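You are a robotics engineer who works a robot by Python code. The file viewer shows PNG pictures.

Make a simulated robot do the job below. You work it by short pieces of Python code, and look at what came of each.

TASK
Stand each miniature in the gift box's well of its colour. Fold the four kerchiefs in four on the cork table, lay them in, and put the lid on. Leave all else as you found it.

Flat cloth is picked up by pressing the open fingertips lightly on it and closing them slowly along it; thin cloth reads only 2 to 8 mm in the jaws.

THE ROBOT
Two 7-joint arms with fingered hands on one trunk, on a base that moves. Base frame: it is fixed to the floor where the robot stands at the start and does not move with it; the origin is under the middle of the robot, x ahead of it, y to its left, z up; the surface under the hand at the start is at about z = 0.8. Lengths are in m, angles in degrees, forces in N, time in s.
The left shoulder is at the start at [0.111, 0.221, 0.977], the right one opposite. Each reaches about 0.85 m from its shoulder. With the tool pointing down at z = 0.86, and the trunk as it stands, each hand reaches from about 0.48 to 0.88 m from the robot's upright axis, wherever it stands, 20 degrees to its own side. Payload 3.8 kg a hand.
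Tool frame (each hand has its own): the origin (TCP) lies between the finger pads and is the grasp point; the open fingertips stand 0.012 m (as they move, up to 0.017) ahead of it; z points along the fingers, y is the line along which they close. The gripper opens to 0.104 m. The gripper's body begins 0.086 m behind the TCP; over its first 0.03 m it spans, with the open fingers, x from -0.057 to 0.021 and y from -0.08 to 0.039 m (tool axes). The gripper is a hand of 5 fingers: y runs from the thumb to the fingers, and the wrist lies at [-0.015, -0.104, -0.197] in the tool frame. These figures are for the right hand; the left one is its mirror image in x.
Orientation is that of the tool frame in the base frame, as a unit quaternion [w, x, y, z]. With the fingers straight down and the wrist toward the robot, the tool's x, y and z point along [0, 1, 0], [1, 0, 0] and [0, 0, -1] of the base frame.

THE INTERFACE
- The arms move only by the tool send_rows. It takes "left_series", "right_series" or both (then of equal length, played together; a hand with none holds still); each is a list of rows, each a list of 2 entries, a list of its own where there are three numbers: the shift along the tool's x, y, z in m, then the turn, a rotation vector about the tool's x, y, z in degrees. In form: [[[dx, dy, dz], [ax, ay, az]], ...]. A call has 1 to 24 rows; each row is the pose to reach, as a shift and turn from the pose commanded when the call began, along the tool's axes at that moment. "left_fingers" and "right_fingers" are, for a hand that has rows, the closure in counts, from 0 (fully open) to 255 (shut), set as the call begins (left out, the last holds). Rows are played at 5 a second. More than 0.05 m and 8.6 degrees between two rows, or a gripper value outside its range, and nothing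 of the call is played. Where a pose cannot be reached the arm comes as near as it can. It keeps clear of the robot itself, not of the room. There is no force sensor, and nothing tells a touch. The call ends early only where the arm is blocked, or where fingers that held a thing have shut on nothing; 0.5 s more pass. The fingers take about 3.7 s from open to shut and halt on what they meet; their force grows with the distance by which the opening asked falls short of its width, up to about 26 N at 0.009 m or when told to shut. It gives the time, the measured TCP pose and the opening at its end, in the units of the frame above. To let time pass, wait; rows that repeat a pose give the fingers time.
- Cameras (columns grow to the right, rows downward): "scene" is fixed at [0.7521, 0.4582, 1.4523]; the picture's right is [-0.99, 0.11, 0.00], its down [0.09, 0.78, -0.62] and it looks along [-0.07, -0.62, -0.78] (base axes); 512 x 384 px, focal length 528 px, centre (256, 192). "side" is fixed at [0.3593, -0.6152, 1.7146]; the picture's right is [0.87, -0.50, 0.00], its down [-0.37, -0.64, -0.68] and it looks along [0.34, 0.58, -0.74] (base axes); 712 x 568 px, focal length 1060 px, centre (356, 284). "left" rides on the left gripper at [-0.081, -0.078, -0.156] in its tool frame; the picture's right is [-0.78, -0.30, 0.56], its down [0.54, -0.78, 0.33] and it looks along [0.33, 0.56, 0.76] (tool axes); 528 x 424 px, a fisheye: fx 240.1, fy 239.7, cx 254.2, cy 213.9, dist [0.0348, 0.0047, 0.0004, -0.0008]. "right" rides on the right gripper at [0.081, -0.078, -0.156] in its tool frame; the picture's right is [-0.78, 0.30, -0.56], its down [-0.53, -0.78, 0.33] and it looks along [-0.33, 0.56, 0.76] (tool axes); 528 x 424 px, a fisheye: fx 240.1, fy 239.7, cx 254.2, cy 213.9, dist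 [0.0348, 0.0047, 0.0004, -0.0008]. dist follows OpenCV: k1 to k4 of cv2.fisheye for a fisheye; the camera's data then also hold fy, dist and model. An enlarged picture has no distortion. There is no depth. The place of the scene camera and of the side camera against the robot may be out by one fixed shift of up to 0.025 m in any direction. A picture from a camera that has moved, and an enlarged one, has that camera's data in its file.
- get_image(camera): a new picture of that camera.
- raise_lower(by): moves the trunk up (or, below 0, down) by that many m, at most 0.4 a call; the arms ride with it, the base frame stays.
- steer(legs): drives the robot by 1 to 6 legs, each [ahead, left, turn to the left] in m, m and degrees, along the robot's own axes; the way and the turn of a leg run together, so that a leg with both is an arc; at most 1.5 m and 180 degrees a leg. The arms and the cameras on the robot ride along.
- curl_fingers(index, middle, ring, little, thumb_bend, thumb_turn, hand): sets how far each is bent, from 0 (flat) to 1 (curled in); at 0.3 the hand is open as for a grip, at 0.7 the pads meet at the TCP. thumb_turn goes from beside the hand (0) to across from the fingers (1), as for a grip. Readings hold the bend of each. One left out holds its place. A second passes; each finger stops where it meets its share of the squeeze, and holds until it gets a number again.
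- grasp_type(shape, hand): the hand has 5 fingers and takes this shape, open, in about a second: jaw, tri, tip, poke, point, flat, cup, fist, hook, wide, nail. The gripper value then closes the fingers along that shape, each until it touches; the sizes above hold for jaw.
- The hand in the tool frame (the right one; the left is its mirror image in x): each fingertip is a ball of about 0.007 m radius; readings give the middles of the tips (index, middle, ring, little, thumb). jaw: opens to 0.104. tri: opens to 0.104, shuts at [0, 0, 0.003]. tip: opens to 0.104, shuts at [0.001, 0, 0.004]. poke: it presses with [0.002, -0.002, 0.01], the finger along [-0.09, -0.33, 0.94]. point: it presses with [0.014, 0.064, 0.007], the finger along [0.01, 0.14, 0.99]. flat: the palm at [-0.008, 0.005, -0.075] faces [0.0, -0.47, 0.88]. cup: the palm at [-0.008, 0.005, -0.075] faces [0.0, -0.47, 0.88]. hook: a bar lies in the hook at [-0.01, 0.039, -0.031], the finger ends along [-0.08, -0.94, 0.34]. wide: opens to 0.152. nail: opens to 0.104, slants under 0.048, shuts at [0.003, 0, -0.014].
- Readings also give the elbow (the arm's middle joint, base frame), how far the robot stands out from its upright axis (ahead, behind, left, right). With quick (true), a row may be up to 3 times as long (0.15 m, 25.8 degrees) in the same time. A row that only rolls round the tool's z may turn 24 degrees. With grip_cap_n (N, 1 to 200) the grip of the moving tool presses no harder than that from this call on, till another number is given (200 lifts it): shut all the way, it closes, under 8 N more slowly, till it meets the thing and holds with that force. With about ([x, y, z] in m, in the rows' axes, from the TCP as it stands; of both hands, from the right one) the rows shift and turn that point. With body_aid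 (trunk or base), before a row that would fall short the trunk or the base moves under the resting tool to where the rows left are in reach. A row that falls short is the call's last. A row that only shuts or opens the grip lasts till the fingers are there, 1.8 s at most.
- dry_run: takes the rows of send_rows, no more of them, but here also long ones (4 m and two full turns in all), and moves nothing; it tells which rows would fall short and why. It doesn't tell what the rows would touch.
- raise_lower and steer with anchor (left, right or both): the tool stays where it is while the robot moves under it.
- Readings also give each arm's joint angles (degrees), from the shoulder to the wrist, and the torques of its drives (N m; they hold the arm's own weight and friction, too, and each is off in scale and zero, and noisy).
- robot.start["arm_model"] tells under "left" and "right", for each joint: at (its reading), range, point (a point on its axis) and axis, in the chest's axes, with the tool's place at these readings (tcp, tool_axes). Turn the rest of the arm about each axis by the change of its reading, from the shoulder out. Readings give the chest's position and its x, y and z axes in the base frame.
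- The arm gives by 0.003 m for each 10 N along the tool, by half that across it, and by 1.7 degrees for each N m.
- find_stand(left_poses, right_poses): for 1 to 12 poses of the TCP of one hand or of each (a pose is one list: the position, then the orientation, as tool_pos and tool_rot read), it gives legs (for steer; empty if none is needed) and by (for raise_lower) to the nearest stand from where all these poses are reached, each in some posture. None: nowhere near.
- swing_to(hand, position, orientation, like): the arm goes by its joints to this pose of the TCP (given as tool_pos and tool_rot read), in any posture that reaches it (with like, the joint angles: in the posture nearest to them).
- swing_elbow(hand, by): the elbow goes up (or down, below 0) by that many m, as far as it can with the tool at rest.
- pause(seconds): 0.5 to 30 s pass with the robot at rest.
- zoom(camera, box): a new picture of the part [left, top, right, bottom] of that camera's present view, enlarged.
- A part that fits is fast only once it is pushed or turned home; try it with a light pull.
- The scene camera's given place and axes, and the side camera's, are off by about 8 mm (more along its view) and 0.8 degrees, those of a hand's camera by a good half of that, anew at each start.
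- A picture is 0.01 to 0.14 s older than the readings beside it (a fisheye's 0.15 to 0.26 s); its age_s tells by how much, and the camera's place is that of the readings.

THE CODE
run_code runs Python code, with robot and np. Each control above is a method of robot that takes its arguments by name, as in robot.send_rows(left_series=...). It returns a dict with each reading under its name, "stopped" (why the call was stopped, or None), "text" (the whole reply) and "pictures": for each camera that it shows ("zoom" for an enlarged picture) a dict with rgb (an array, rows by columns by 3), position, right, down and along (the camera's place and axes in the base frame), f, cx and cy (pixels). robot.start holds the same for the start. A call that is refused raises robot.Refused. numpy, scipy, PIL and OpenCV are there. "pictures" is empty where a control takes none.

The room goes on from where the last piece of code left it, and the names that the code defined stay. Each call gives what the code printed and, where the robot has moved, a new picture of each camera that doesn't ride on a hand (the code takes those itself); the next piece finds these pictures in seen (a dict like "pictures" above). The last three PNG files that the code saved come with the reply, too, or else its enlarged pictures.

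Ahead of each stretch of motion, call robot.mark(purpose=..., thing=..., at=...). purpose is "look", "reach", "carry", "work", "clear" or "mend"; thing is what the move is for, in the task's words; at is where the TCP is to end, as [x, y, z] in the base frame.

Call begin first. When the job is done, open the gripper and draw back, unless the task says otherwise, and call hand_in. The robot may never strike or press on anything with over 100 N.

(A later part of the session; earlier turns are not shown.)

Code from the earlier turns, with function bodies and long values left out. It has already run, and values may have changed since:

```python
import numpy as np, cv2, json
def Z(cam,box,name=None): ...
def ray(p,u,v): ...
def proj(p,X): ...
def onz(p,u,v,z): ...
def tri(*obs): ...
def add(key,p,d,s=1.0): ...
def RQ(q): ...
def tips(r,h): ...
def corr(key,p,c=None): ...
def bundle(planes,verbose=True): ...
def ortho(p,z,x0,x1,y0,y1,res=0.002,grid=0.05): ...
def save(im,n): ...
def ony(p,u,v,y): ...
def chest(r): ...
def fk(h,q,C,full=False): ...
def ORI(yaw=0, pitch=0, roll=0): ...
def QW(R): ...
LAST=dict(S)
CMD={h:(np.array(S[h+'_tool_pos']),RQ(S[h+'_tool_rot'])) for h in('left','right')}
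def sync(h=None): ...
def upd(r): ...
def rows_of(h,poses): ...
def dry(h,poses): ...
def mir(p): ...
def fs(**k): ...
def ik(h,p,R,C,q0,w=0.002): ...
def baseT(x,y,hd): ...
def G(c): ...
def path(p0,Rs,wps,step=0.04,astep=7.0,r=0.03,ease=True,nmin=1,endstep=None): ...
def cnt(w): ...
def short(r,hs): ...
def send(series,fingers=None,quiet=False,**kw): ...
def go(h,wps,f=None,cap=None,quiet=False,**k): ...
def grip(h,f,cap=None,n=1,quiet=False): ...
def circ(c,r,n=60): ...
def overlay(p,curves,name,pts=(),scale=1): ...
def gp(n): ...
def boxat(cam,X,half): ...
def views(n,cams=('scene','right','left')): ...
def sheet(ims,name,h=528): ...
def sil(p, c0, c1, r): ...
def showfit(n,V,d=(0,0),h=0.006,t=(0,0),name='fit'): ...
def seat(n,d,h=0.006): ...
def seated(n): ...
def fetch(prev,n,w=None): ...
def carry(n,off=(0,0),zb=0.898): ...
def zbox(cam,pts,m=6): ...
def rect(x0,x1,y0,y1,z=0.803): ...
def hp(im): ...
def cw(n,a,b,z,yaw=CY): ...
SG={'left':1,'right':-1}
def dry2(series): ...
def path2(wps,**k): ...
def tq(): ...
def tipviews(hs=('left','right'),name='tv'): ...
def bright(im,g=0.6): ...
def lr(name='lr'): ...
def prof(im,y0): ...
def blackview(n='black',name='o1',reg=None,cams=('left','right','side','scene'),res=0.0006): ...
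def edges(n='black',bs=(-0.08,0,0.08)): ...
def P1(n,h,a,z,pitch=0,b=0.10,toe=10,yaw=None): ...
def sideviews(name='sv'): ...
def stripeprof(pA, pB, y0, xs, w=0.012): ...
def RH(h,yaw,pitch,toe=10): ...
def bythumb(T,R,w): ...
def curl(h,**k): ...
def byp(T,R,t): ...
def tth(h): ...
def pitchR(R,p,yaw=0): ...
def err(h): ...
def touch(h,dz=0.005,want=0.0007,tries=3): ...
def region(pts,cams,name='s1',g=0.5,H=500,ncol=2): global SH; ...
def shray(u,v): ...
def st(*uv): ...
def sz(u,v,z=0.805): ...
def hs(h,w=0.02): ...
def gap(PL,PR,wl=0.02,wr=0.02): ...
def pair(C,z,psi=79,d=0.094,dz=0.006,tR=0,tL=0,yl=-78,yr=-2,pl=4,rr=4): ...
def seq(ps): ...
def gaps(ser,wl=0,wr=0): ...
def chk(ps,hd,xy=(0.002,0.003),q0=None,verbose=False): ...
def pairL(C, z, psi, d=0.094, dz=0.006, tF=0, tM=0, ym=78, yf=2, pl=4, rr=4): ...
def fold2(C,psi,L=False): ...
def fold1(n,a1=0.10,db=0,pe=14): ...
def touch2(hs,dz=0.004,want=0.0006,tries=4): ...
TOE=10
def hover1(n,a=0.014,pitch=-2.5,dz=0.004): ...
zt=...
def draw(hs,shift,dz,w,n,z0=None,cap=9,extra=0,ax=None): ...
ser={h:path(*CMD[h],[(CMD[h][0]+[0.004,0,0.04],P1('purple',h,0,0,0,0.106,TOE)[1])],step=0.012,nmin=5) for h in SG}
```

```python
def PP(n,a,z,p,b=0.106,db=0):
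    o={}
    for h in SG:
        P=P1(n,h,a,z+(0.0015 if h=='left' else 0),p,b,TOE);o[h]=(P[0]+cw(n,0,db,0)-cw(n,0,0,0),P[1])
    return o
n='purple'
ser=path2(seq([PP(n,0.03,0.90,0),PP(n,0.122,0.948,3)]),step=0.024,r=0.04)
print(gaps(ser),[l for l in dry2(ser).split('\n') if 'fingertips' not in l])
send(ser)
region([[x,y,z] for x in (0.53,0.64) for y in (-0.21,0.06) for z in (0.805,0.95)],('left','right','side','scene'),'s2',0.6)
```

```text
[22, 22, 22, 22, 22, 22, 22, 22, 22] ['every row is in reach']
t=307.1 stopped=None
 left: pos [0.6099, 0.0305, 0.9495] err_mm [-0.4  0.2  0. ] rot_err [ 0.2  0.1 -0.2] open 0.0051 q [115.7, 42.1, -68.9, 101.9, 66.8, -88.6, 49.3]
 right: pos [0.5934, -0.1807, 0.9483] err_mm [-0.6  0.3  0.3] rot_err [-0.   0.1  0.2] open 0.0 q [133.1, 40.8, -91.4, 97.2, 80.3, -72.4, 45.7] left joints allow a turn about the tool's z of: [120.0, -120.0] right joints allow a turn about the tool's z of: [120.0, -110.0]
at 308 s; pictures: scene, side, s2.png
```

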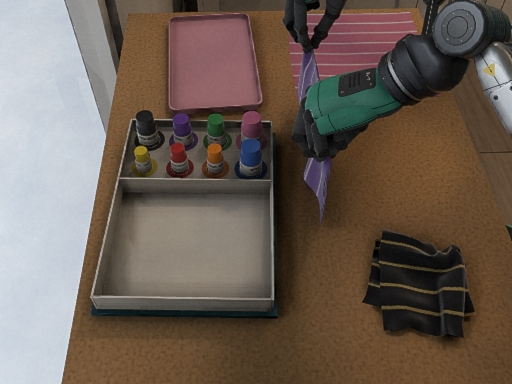

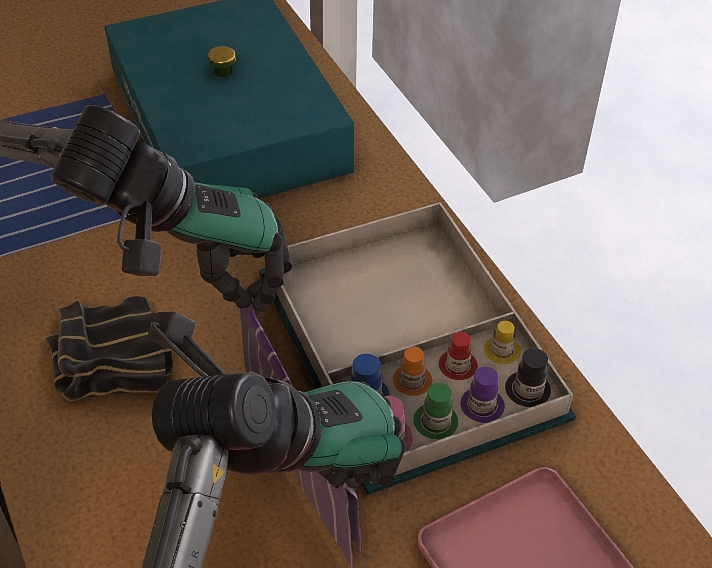

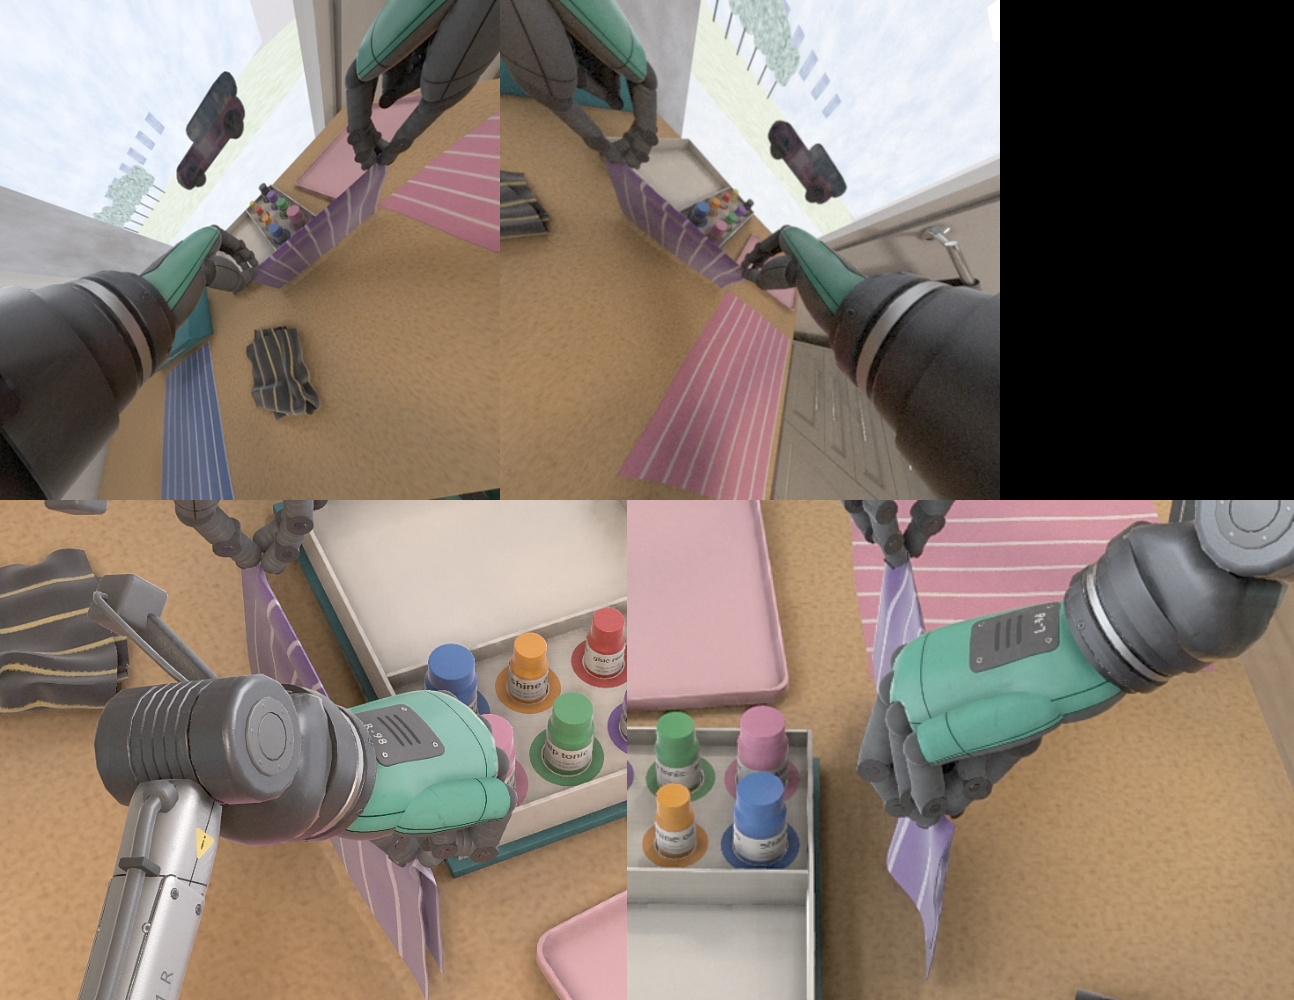

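```python
ser=path2(seq([PP(n,0.097,0.921,5),PP(n,0.008,0.838,9),PP(n,-0.016,0.8205,10)]),step=0.022,r=0.03)
print(gaps(ser),[l for l in dry2(ser).split('\n') if 'fingertips' not in l])
robot.mark(purpose='work',thing='purple kerchief',at=ser['right'][-1][0].round(3).tolist())
send(ser)
blackview('purple','o1',reg=(0.42,0.66,-0.23,0.09),res=0.0005)
```

```text
[22, 22, 22, 22, 22, 22, 22, 22, 22, 22] ['every row is in reach']
t=310.4 stopped=None
 left: pos [0.4726, 0.0411, 0.8223] err_mm [-0.1  0.2  0.3] rot_err [-0.   0.3  0. ] open 0.0051 q [101.6, 58.4, -76.5, 142.9, 46.1, -87.4, 75.3]
 right: pos [0.4565, -0.17, 0.8211] err_mm [0.1 0.5 0.6] rot_err [0.  0.1 0. ] open 0.0 q [126.1, 59.9, -100.9, 140.1, 51.4, -70.7, 74.9] left joints allow a turn about the tool's z of: [240.0, -90.0] right joints allow a turn about the tool's z of: [100.0, -230.0]
at 310 s; pictures: scene, side, o1.png
```

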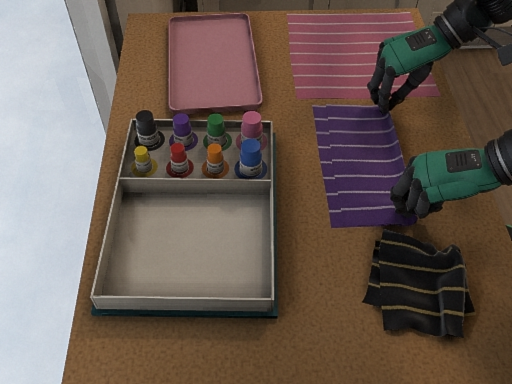

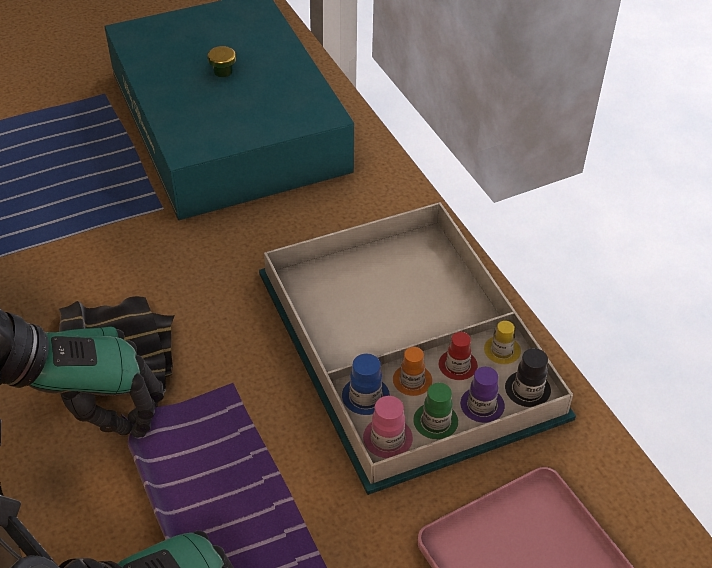

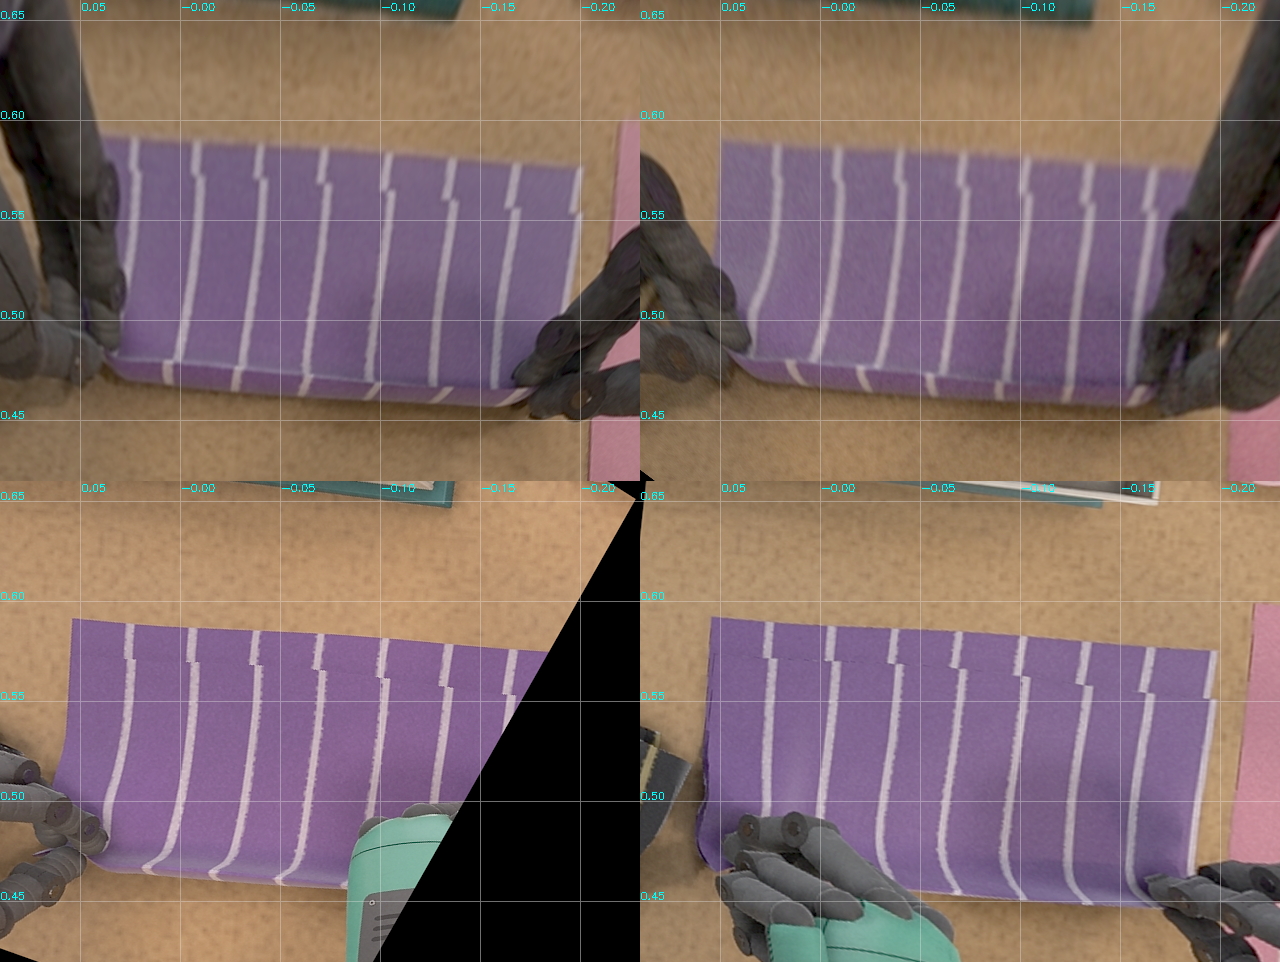

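```python
robot.mark(purpose='clear',thing='purple kerchief',at=[0.46,-0.17,0.85])
s1={h:[(CMD[h][0]+[0.0004*k,0,0.0006*k],CMD[h][1]) for k in range(1,5)] for h in SG}
s1={h:s1[h]+path(*s1[h][-1],[(s1[h][-1][0]+[0.004,0,0.022],pitchR(CMD[h][1],-3,-4))],step=0.012,ease=False,nmin=2) for h in SG}
psi=86.4
F=np.array([0.569,-0.0685,0.8145]);RF=ORI(psi-1,0,3)
M=np.array([0.468,-0.063,0.8185]);RM=ORI(psi-82,4,0)
s2={'right':path(*s1['right'][-1],[(np.array([0.53,-0.135,0.875]),ORI(50,2,2)),(F+[0.002,-0.01,0.04],ORI(psi-6,0,3)),(F+[0,0,0.012],RF)],step=0.03,astep=8,r=0.03)}
s2['left']=path(*s1['left'][-1],[(np.array([0.475,0.03,0.868]),ORI(-14,5,0)),(np.array([0.468,-0.02,0.865]),ORI(-6,4,0)),(M+[-0.002,0.008,0.036],RM)],step=0.03,r=0.03,nmin=len(s2['right']))
ser={h:s1[h]+s2[h] for h in SG}
print(len(ser['left']),len(ser['right']),gaps(ser,0.04,0.058),[l for l in dry2(ser).split('\n') if 'fingertips' not in l])
if min(gaps(ser,0.04,0.058))>12:
    send(s1,{'left':cnt(0.034),'right':cnt(0.034)},quiet=True)
    robot.mark(purpose='reach',thing='purple kerchief',at=F.round(3).tolist())
    send(s2,{'left':cnt(0.036),'right':cnt(0.058)})
    print(np.round(tips(LAST,'right')[[0,1,4]],4))
    region([[x,y,z] for x in (0.44,0.60) for y in (-0.125,-0.015) for z in (0.805,0.83)],('left','right','side','scene'),'s2',0.6)
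```

```text
18 18 [22, 22, 22, 22, 22, 22, 25, 31, 32, 30, 30, 32, 33, 28, 30, 31, 32, 28] ['every row is in reach']
t=316.5 stopped=None
 right: pos [0.5684, -0.0697, 0.8264] err_mm [-0.6 -1.2 -0.1] rot_err [-0.1  0.1  0. ] open 0.0569 q [113.2, 24.4, -85.7, 73.1, 119.0, -71.5, -47.0]
 left: pos [0.4652, -0.0549, 0.8551] err_mm [-0.8  0.1  0.6] rot_err [ 0.1  0.  -0. ] open 0.0355 q [118.2, 27.6, -84.0, 123.6, 60.6, -105.8, 101.9] left joints allow a turn about the tool's z of: [250.0, -110.0] right joints allow a turn about the tool's z of: [190.0, -50.0]
[[ 0.562  -0.0328  0.8221]
 [ 0.5797 -0.0341  0.8219]
 [ 0.5657 -0.106   0.8235]]
at 316 s; pictures: scene, side, s2.png
```

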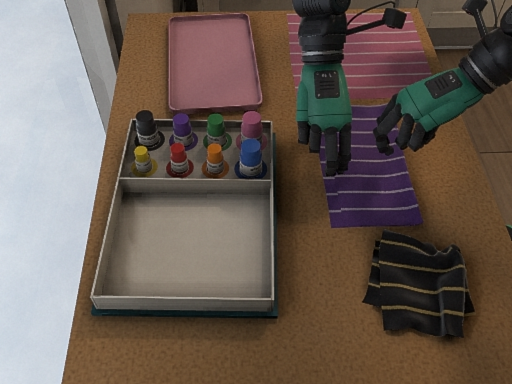

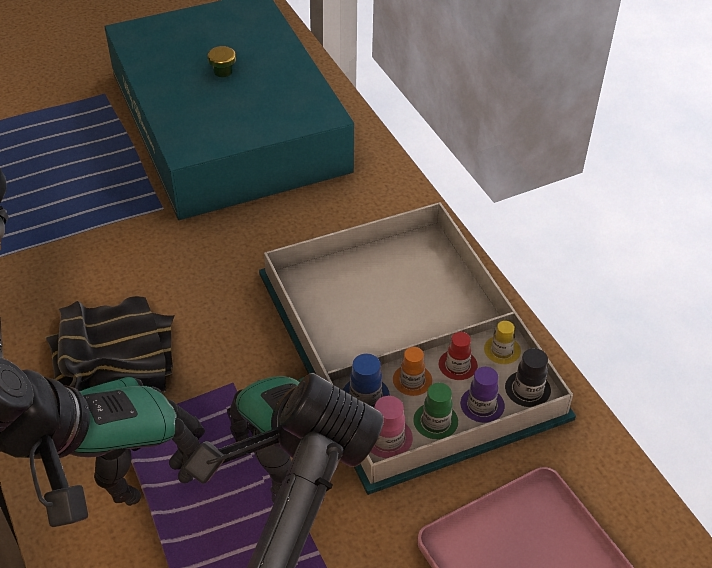

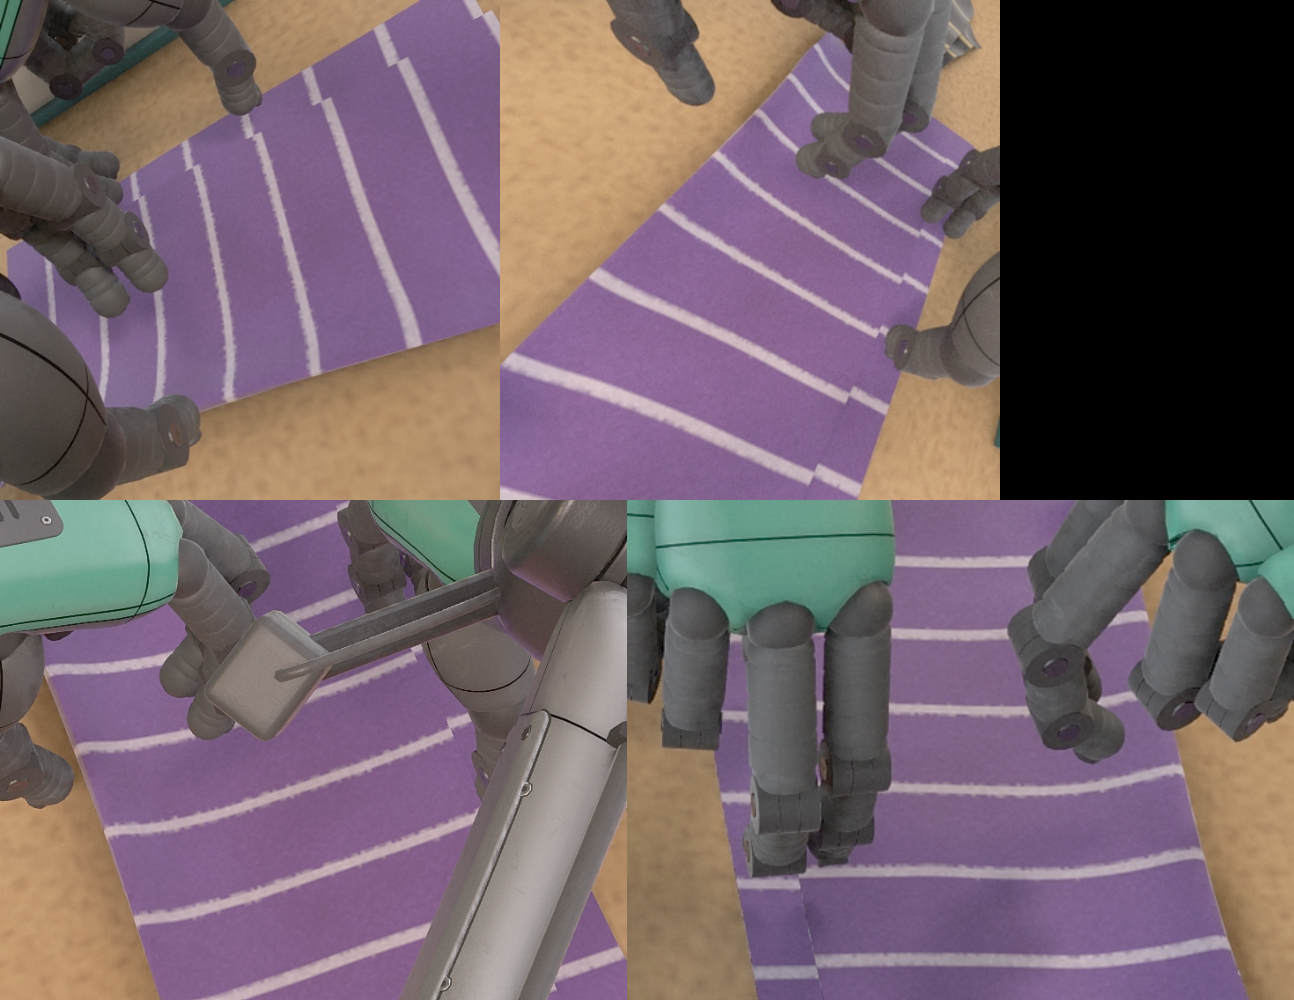

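```python
print('low',sz(942,246),sz(928,293),sz(886,413),'top',sz(921,235,0.806),sz(902,281,0.806),sz(878,333,0.806),sz(848,398,0.806))
print('mid',sz(955,226,0.8219),'idx',sz(930,211,0.8221),'thumb',sz(899,338,0.8235))
print('crease',st((229,399),(662,207),(106,831)),st((316,374),(593,274),(136,919)),st((158,398),(714,154),(76,749)))
```

```text
low [ 0.5838 -0.0381  0.805 ] [ 0.5826 -0.0703  0.805 ] [ 0.5769 -0.1341  0.805 ] top [ 0.5675 -0.0387  0.806 ] [ 0.5644 -0.0707  0.806 ] [ 0.5601 -0.1015  0.806 ] [ 0.5557 -0.133   0.806 ]
mid [ 0.5803 -0.0314  0.8219] idx [ 0.5618 -0.0309  0.8221] thumb [ 0.5643 -0.1039  0.8235]
crease (array([ 0.4502, -0.079 ,  0.8378]), [np.float64(10.7), np.float64(16.5), np.float64(7.4)]) (array([ 0.4469, -0.1086,  0.8388]), [np.float64(11.9), np.float64(15.5), np.float64(4.9)]) (array([ 0.4549, -0.0534,  0.842 ]), [np.float64(6.0), np.float64(15.4), np.float64(9.6)])
at 316 s; pictures: none, as the robot has not moved
```

```python
print('crease s4',st((229,399),(714,154),(76,749)),'s5',st((316,374),(662,207),(106,831)))
RF=ORI(87.2,0.2,3)
send({'right':[(np.array([0.5668,-0.0688,0.822]),RF),(np.array([0.5665,-0.0688,0.8185]),RF)]},quiet=True)
zt=touch2(['right'],0.0045);print(zt,np.round(tips(LAST,'right')[[0,1,4]],4))
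robot.mark(purpose='work',thing='purple kerchief',at=[0.565,-0.092,0.814])
draw(['right'],0.017,-0.0003,0.021,6,zt)
region([[x,y,z] for x in (0.535,0.595) for y in (-0.125,-0.045) for z in (0.805,0.835)],('left','right','side','scene'),'s2',0.6)
```

```text
crease s4 (array([ 0.4531, -0.0584,  0.8356]), [np.float64(10.8), np.float64(8.8), np.float64(17.2)]) s5 (array([ 0.4494, -0.0905,  0.8418]), [np.float64(11.7), np.float64(9.1), np.float64(15.0)])
right z 0.814 press -0.4 tips [0.8105 0.8102 0.8117]
right z 0.813 press 0.2 tips [0.8102 0.8112 0.8112]
right z 0.812 press 1.7 tips [0.8108 0.8107 0.8116]
{'right': np.float64(0.8130999999999999)} [[ 0.5584 -0.0321  0.8108]
 [ 0.5759 -0.034   0.8107]
 [ 0.5645 -0.1052  0.8116]]
right t 320.5 None open 0.0172 err [-1.  -0.2  0.7] [[0.557, -0.0735, 0.8106], [0.5743, -0.0734, 0.8114], [0.5629, -0.0953, 0.8125]]
at 321 s; pictures: scene, side, s2.png
```

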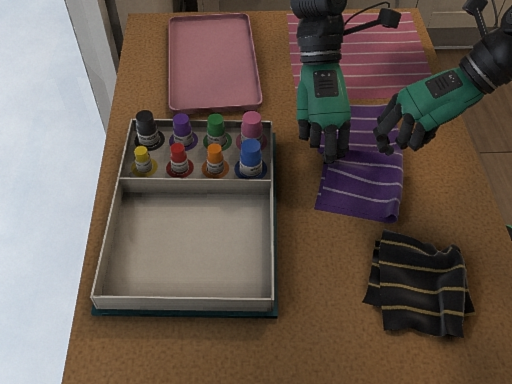

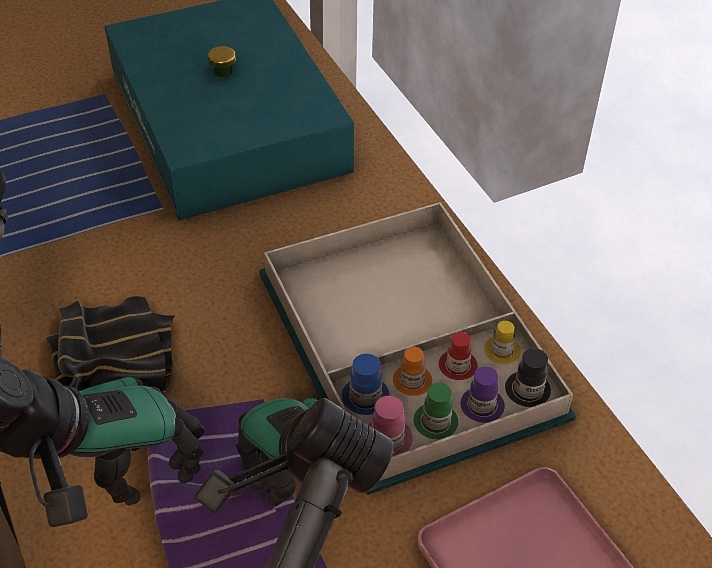

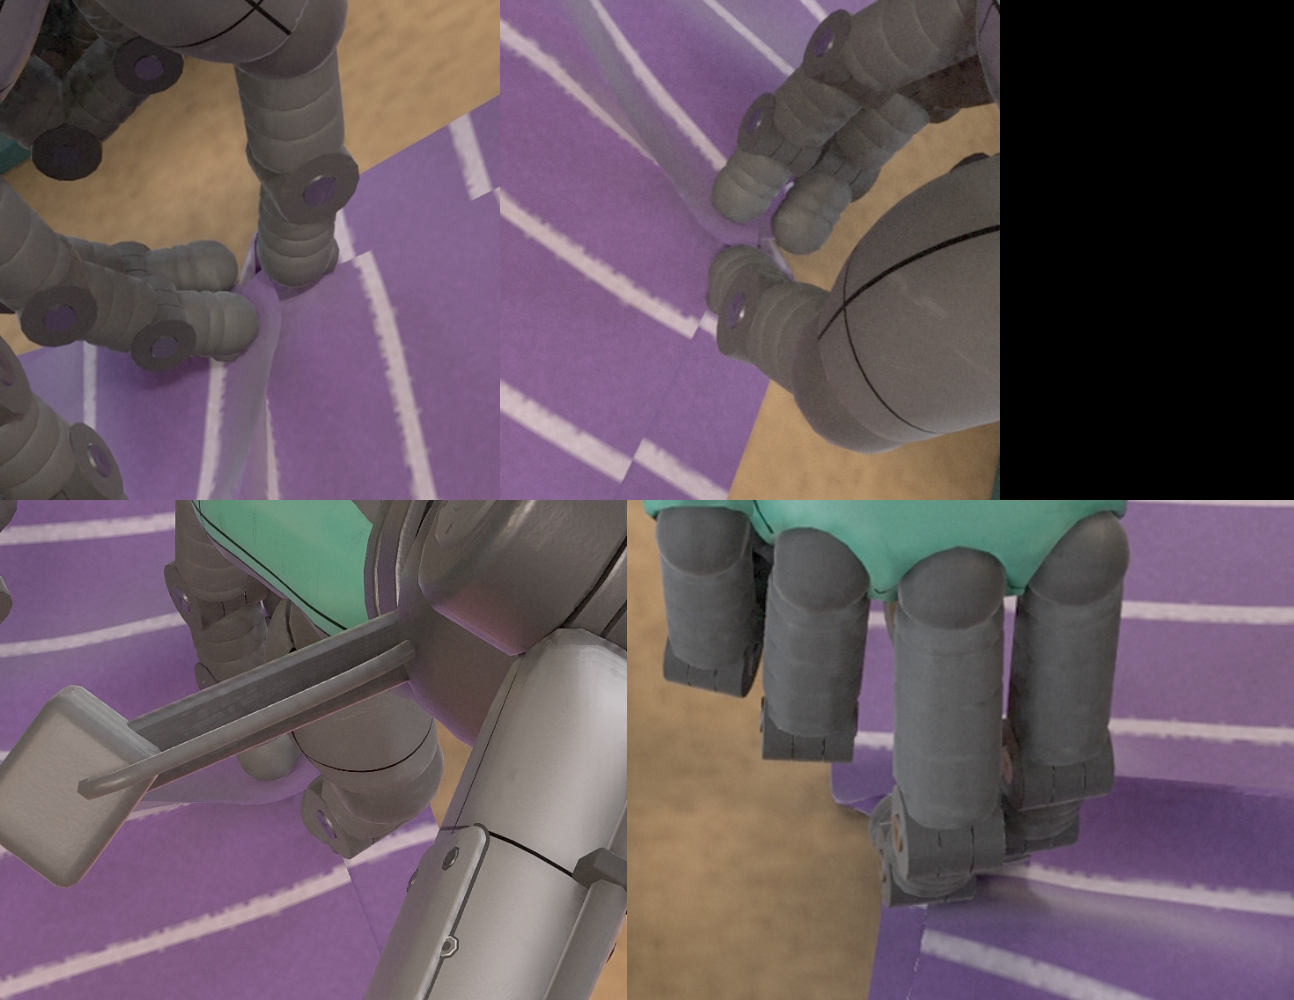

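```python
CMD['right']=(CMD['right'][0]+[0,0,0.0004],ORI(87.2,1.5,3)) if False else CMD['right']
p0,R_=CMD['right'];dy=R_.apply([0,-1,0]);dy[2]=0
R2=ORI(87.2,2.5,3)
rows=[(p0+dy*0.005*k/3+[0,0,0.0003*k],R2) for k in range(1,4)]
send({'right':rows+[rows[-1]]*2},{'right':255},grip_cap_n=9)
print(np.round(tips(LAST,'right')[[0,1,4]],4))
region([[x,y,z] for x in (0.535,0.595) for y in (-0.125,-0.045) for z in (0.805,0.835)],('left','right','side','scene'),'s1',0.6)
region([[x,y,z] for x in (0.43,0.52) for y in (-0.11,-0.02) for z in (0.805,0.835)],('left','right','side','scene'),'s2',0.6)
```

```text
t=322.2 stopped=None
 right: pos [0.5652, -0.0908, 0.8155] err_mm [-0.2 -0.   1.8] rot_err [-0.  0. -0.] open 0.0 q [110.0, 28.2, -83.6, 74.6, 119.9, -72.0, -51.8] right joints allow a turn about the tool's z of: [210.0, -60.0]
[[ 0.5554 -0.0873  0.813 ]
 [ 0.5733 -0.0879  0.81  ]
 [ 0.5648 -0.0949  0.8115]]
at 322 s; pictures: scene, side, s1.png, s2.png
```

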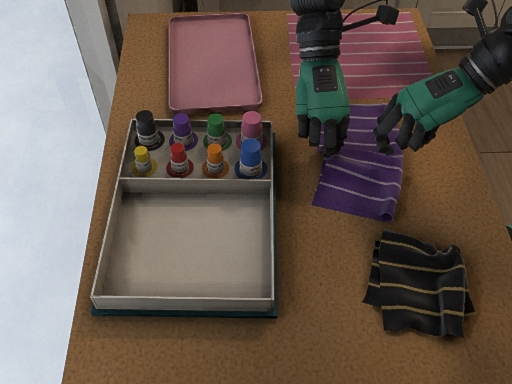

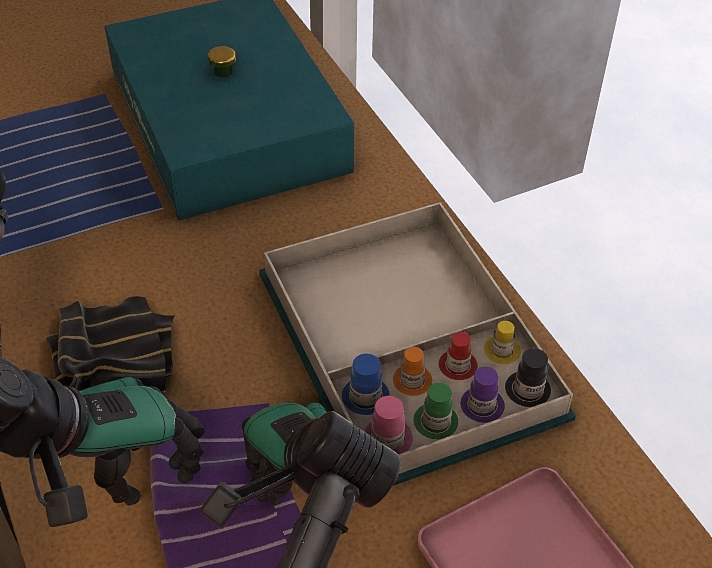

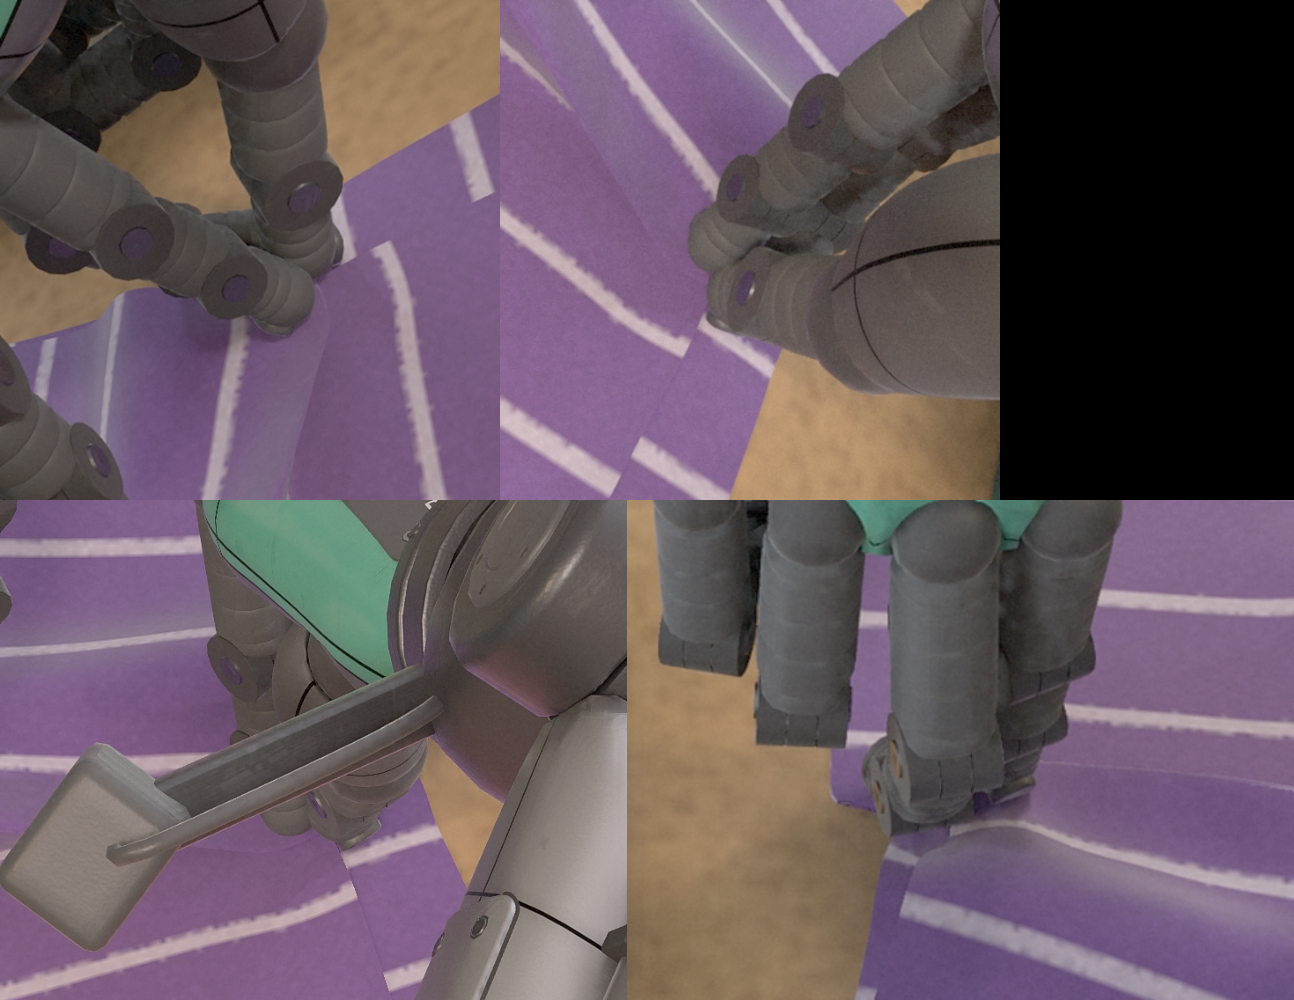

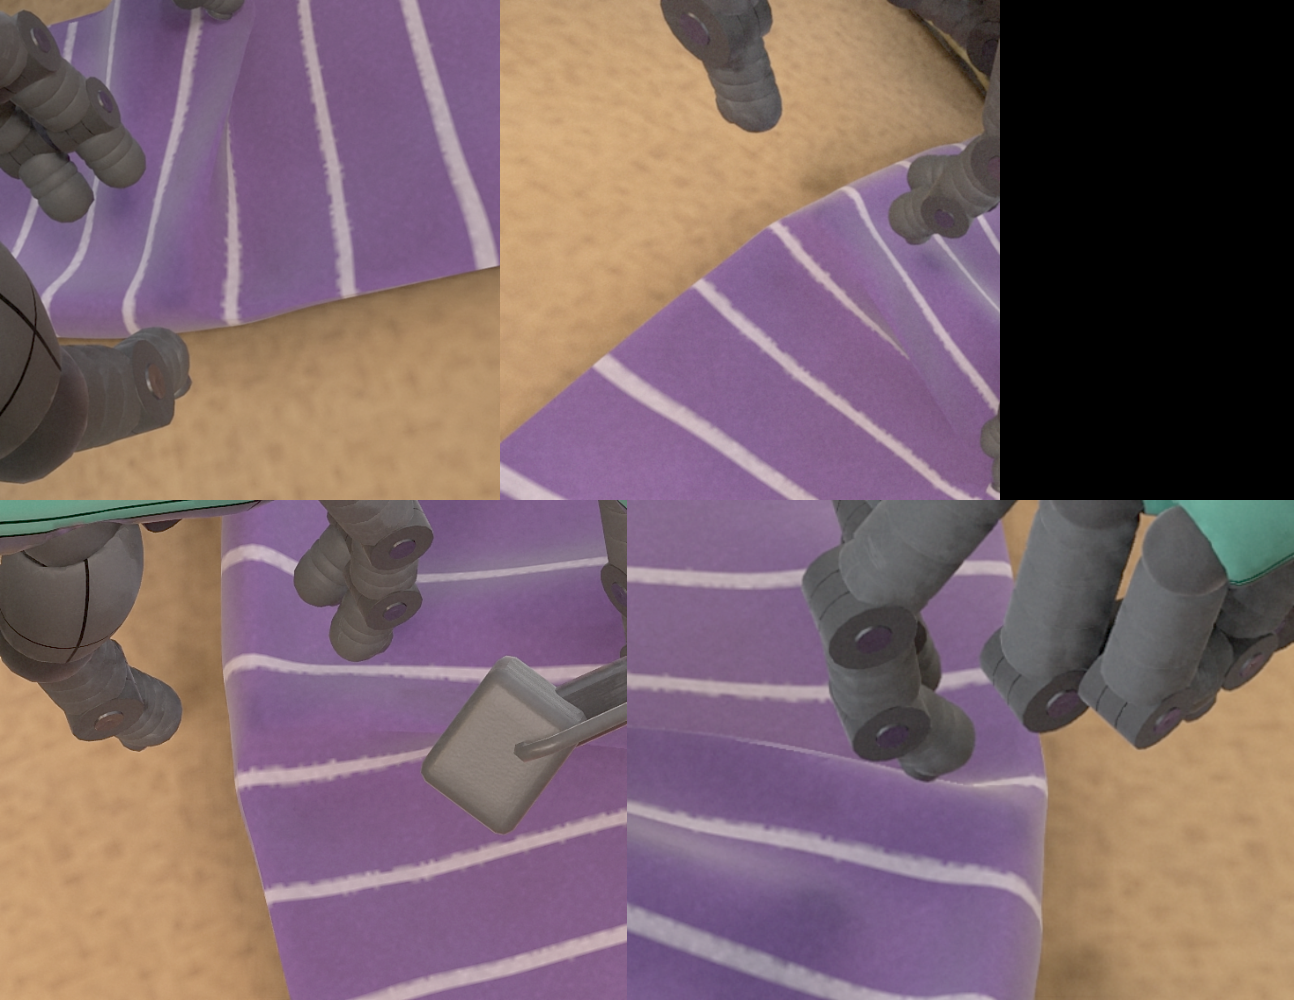

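```python
print('crease s4',st((232,324),(772,226),(237,782),(1046,785)),'s5',st((349,295),(695,284),(267,897)),'s3',st((126,312),(848,187),(236,661),(1020,886)))
p0,R_=CMD['right']
send({'right':path(p0,R_,[(p0+[0,0.006,0.022],ORI(86,0,3))],step=0.009)},{'right':255},grip_cap_n=12)
region([[x,y,z] for x in (0.535,0.595) for y in (-0.135,-0.035) for z in (0.805,0.845)],('left','right','side','scene'),'s1',0.6)
```

```text
crease s4 (array([ 0.4564, -0.059 ,  0.8148]), [np.float64(1.8), np.float64(1.2), np.float64(0.7), np.float64(0.4)]) s5 (array([ 0.4505, -0.0913,  0.8164]), [np.float64(1.7), np.float64(1.3), np.float64(0.5)]) s3 (array([ 0.4694, -0.0311,  0.8196]), [np.float64(1.9), np.float64(1.9), np.float64(1.0), np.float64(1.5)])
t=323.5 stopped=None
 right: pos [0.5653, -0.0856, 0.8362] err_mm [-0.1 -0.8  0.5] rot_err [ 0.   0.2 -0.2] open 0.0 q [113.9, 26.7, -85.3, 74.2, 120.1, -73.1, -48.0] right joints allow a turn about the tool's z of: [200.0, -50.0]
at 324 s; pictures: scene, side, s1.png
```

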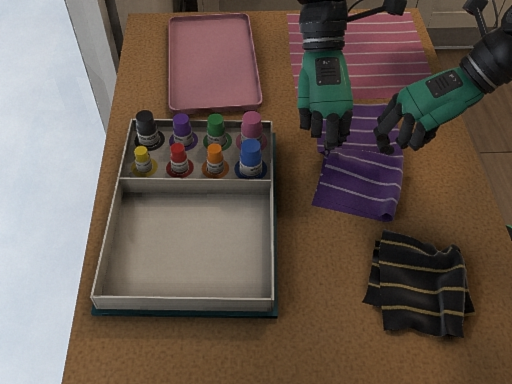

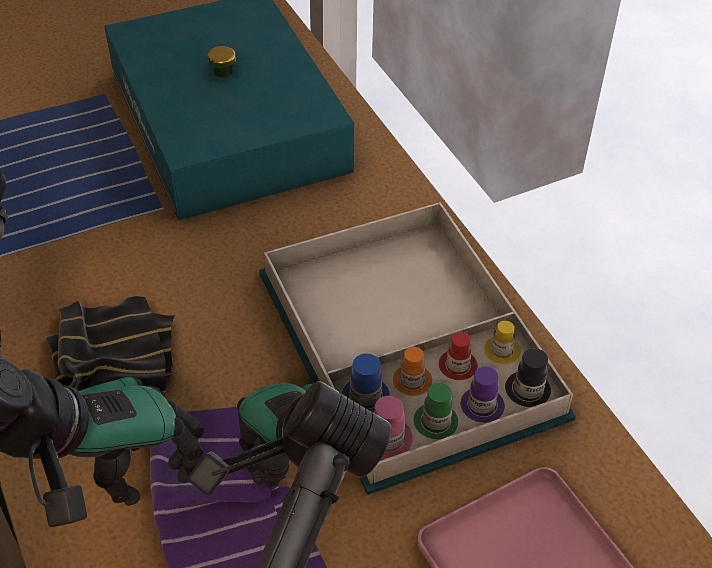

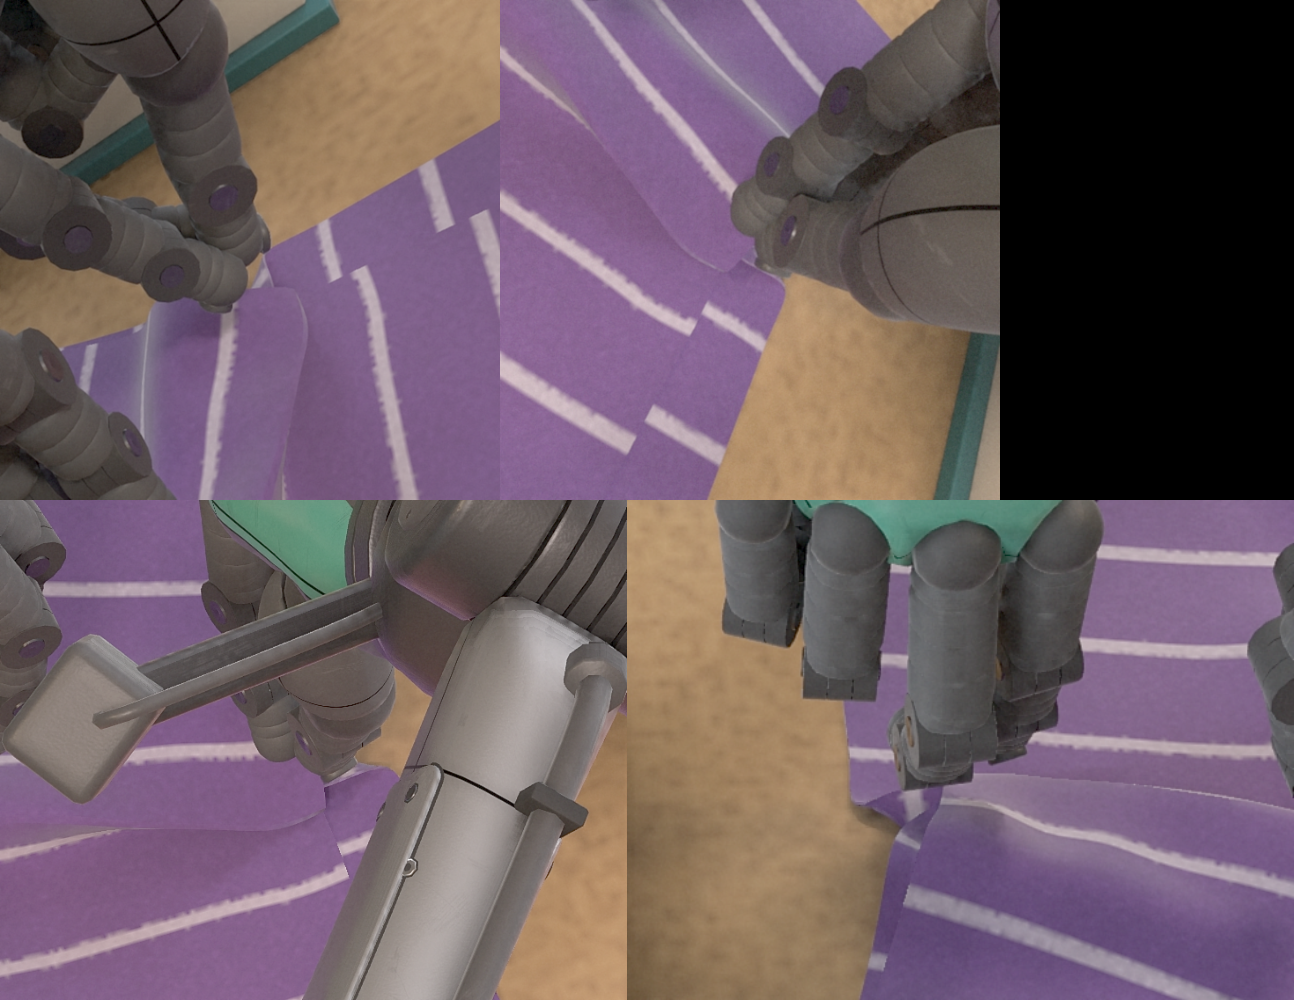

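```python
print('low tip',st((265,252),(785,285),(397,770),(853,802)))
print('top nose',st((298,293),(722,271),(324,810)))
print('top s3',st((236,305),(940,803)),'top s2',st((148,310),(907,897)))
print('low s5',sz(766,346),'top s5',sz(694,329,0.807))
print('low left',sz(897,838,0.805),sz(897,838,0.815),sz(872,962),'low s4',sz(905,795,0.812),sz(918,815,0.812))
blackview('purple','o1',reg=(0.42,0.62,-0.22,0.06),res=0.00045)
```

```text
low tip (array([ 0.584 , -0.0892,  0.8051]), [np.float64(1.9), np.float64(3.3), np.float64(1.0), np.float64(0.9)])
top nose (array([ 0.5616, -0.0937,  0.809 ]), [np.float64(2.3), np.float64(2.1), np.float64(0.9)])
top s3 (array([ 0.5671, -0.0807,  0.812 ]), [np.float64(0.7), np.float64(0.7)]) top s2 (array([ 0.5809, -0.0554,  0.8134]), [np.float64(1.3), np.float64(1.3)])
low s5 [ 0.582  -0.1042  0.805 ] top s5 [ 0.5596 -0.1081  0.807 ]
low left [ 0.5769 -0.0784  0.805 ] [ 0.5796 -0.0697  0.815 ] [ 0.5889 -0.0438  0.805 ] low s4 [ 0.5747 -0.0846  0.812 ] [ 0.5729 -0.0785  0.812 ]
at 324 s; pictures: o1.png
```

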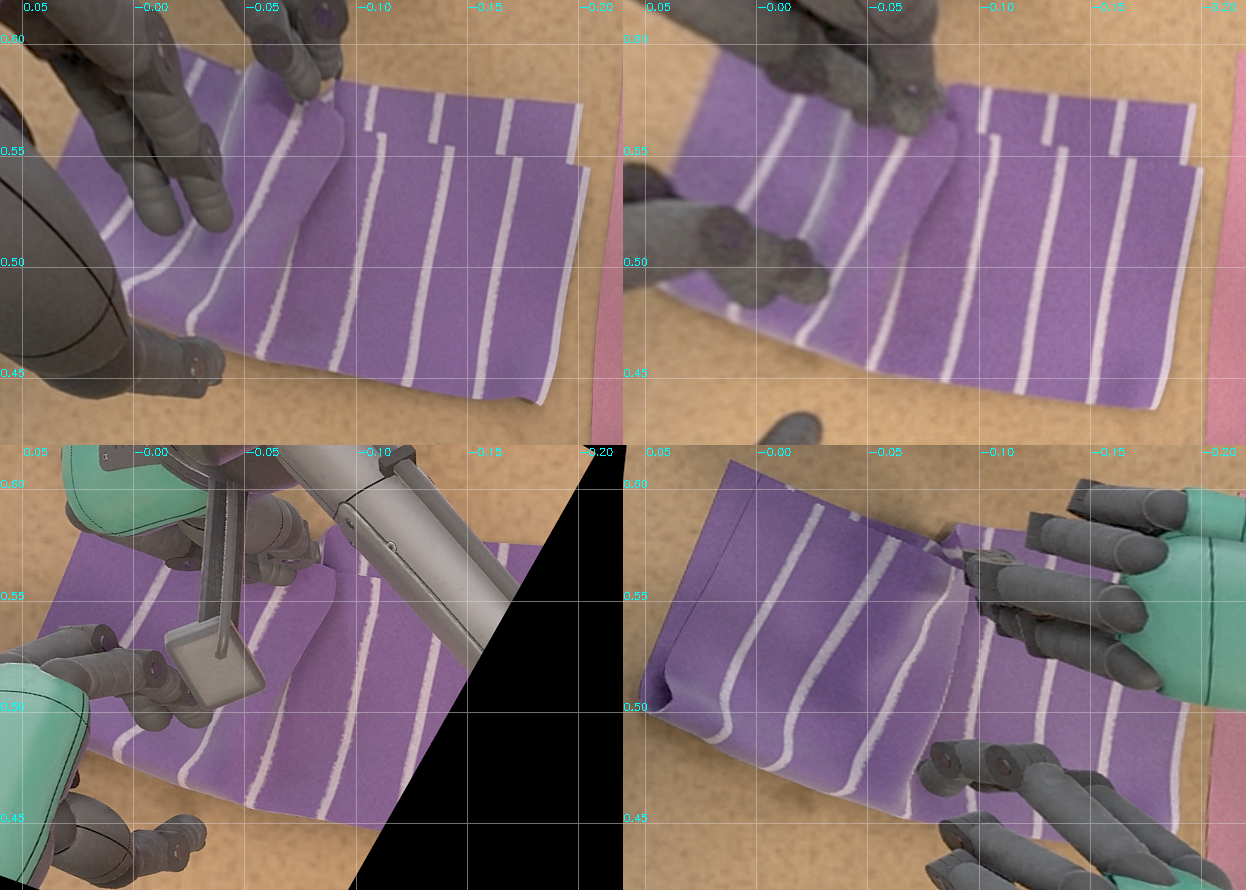

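```python
region([[x,y,z] for x in (0.555,0.59) for y in (-0.11,-0.06) for z in (0.805,0.818)],('left','right','side','scene'),'s1',0.55)
```

```text
at 324 s; pictures: s1.png
```

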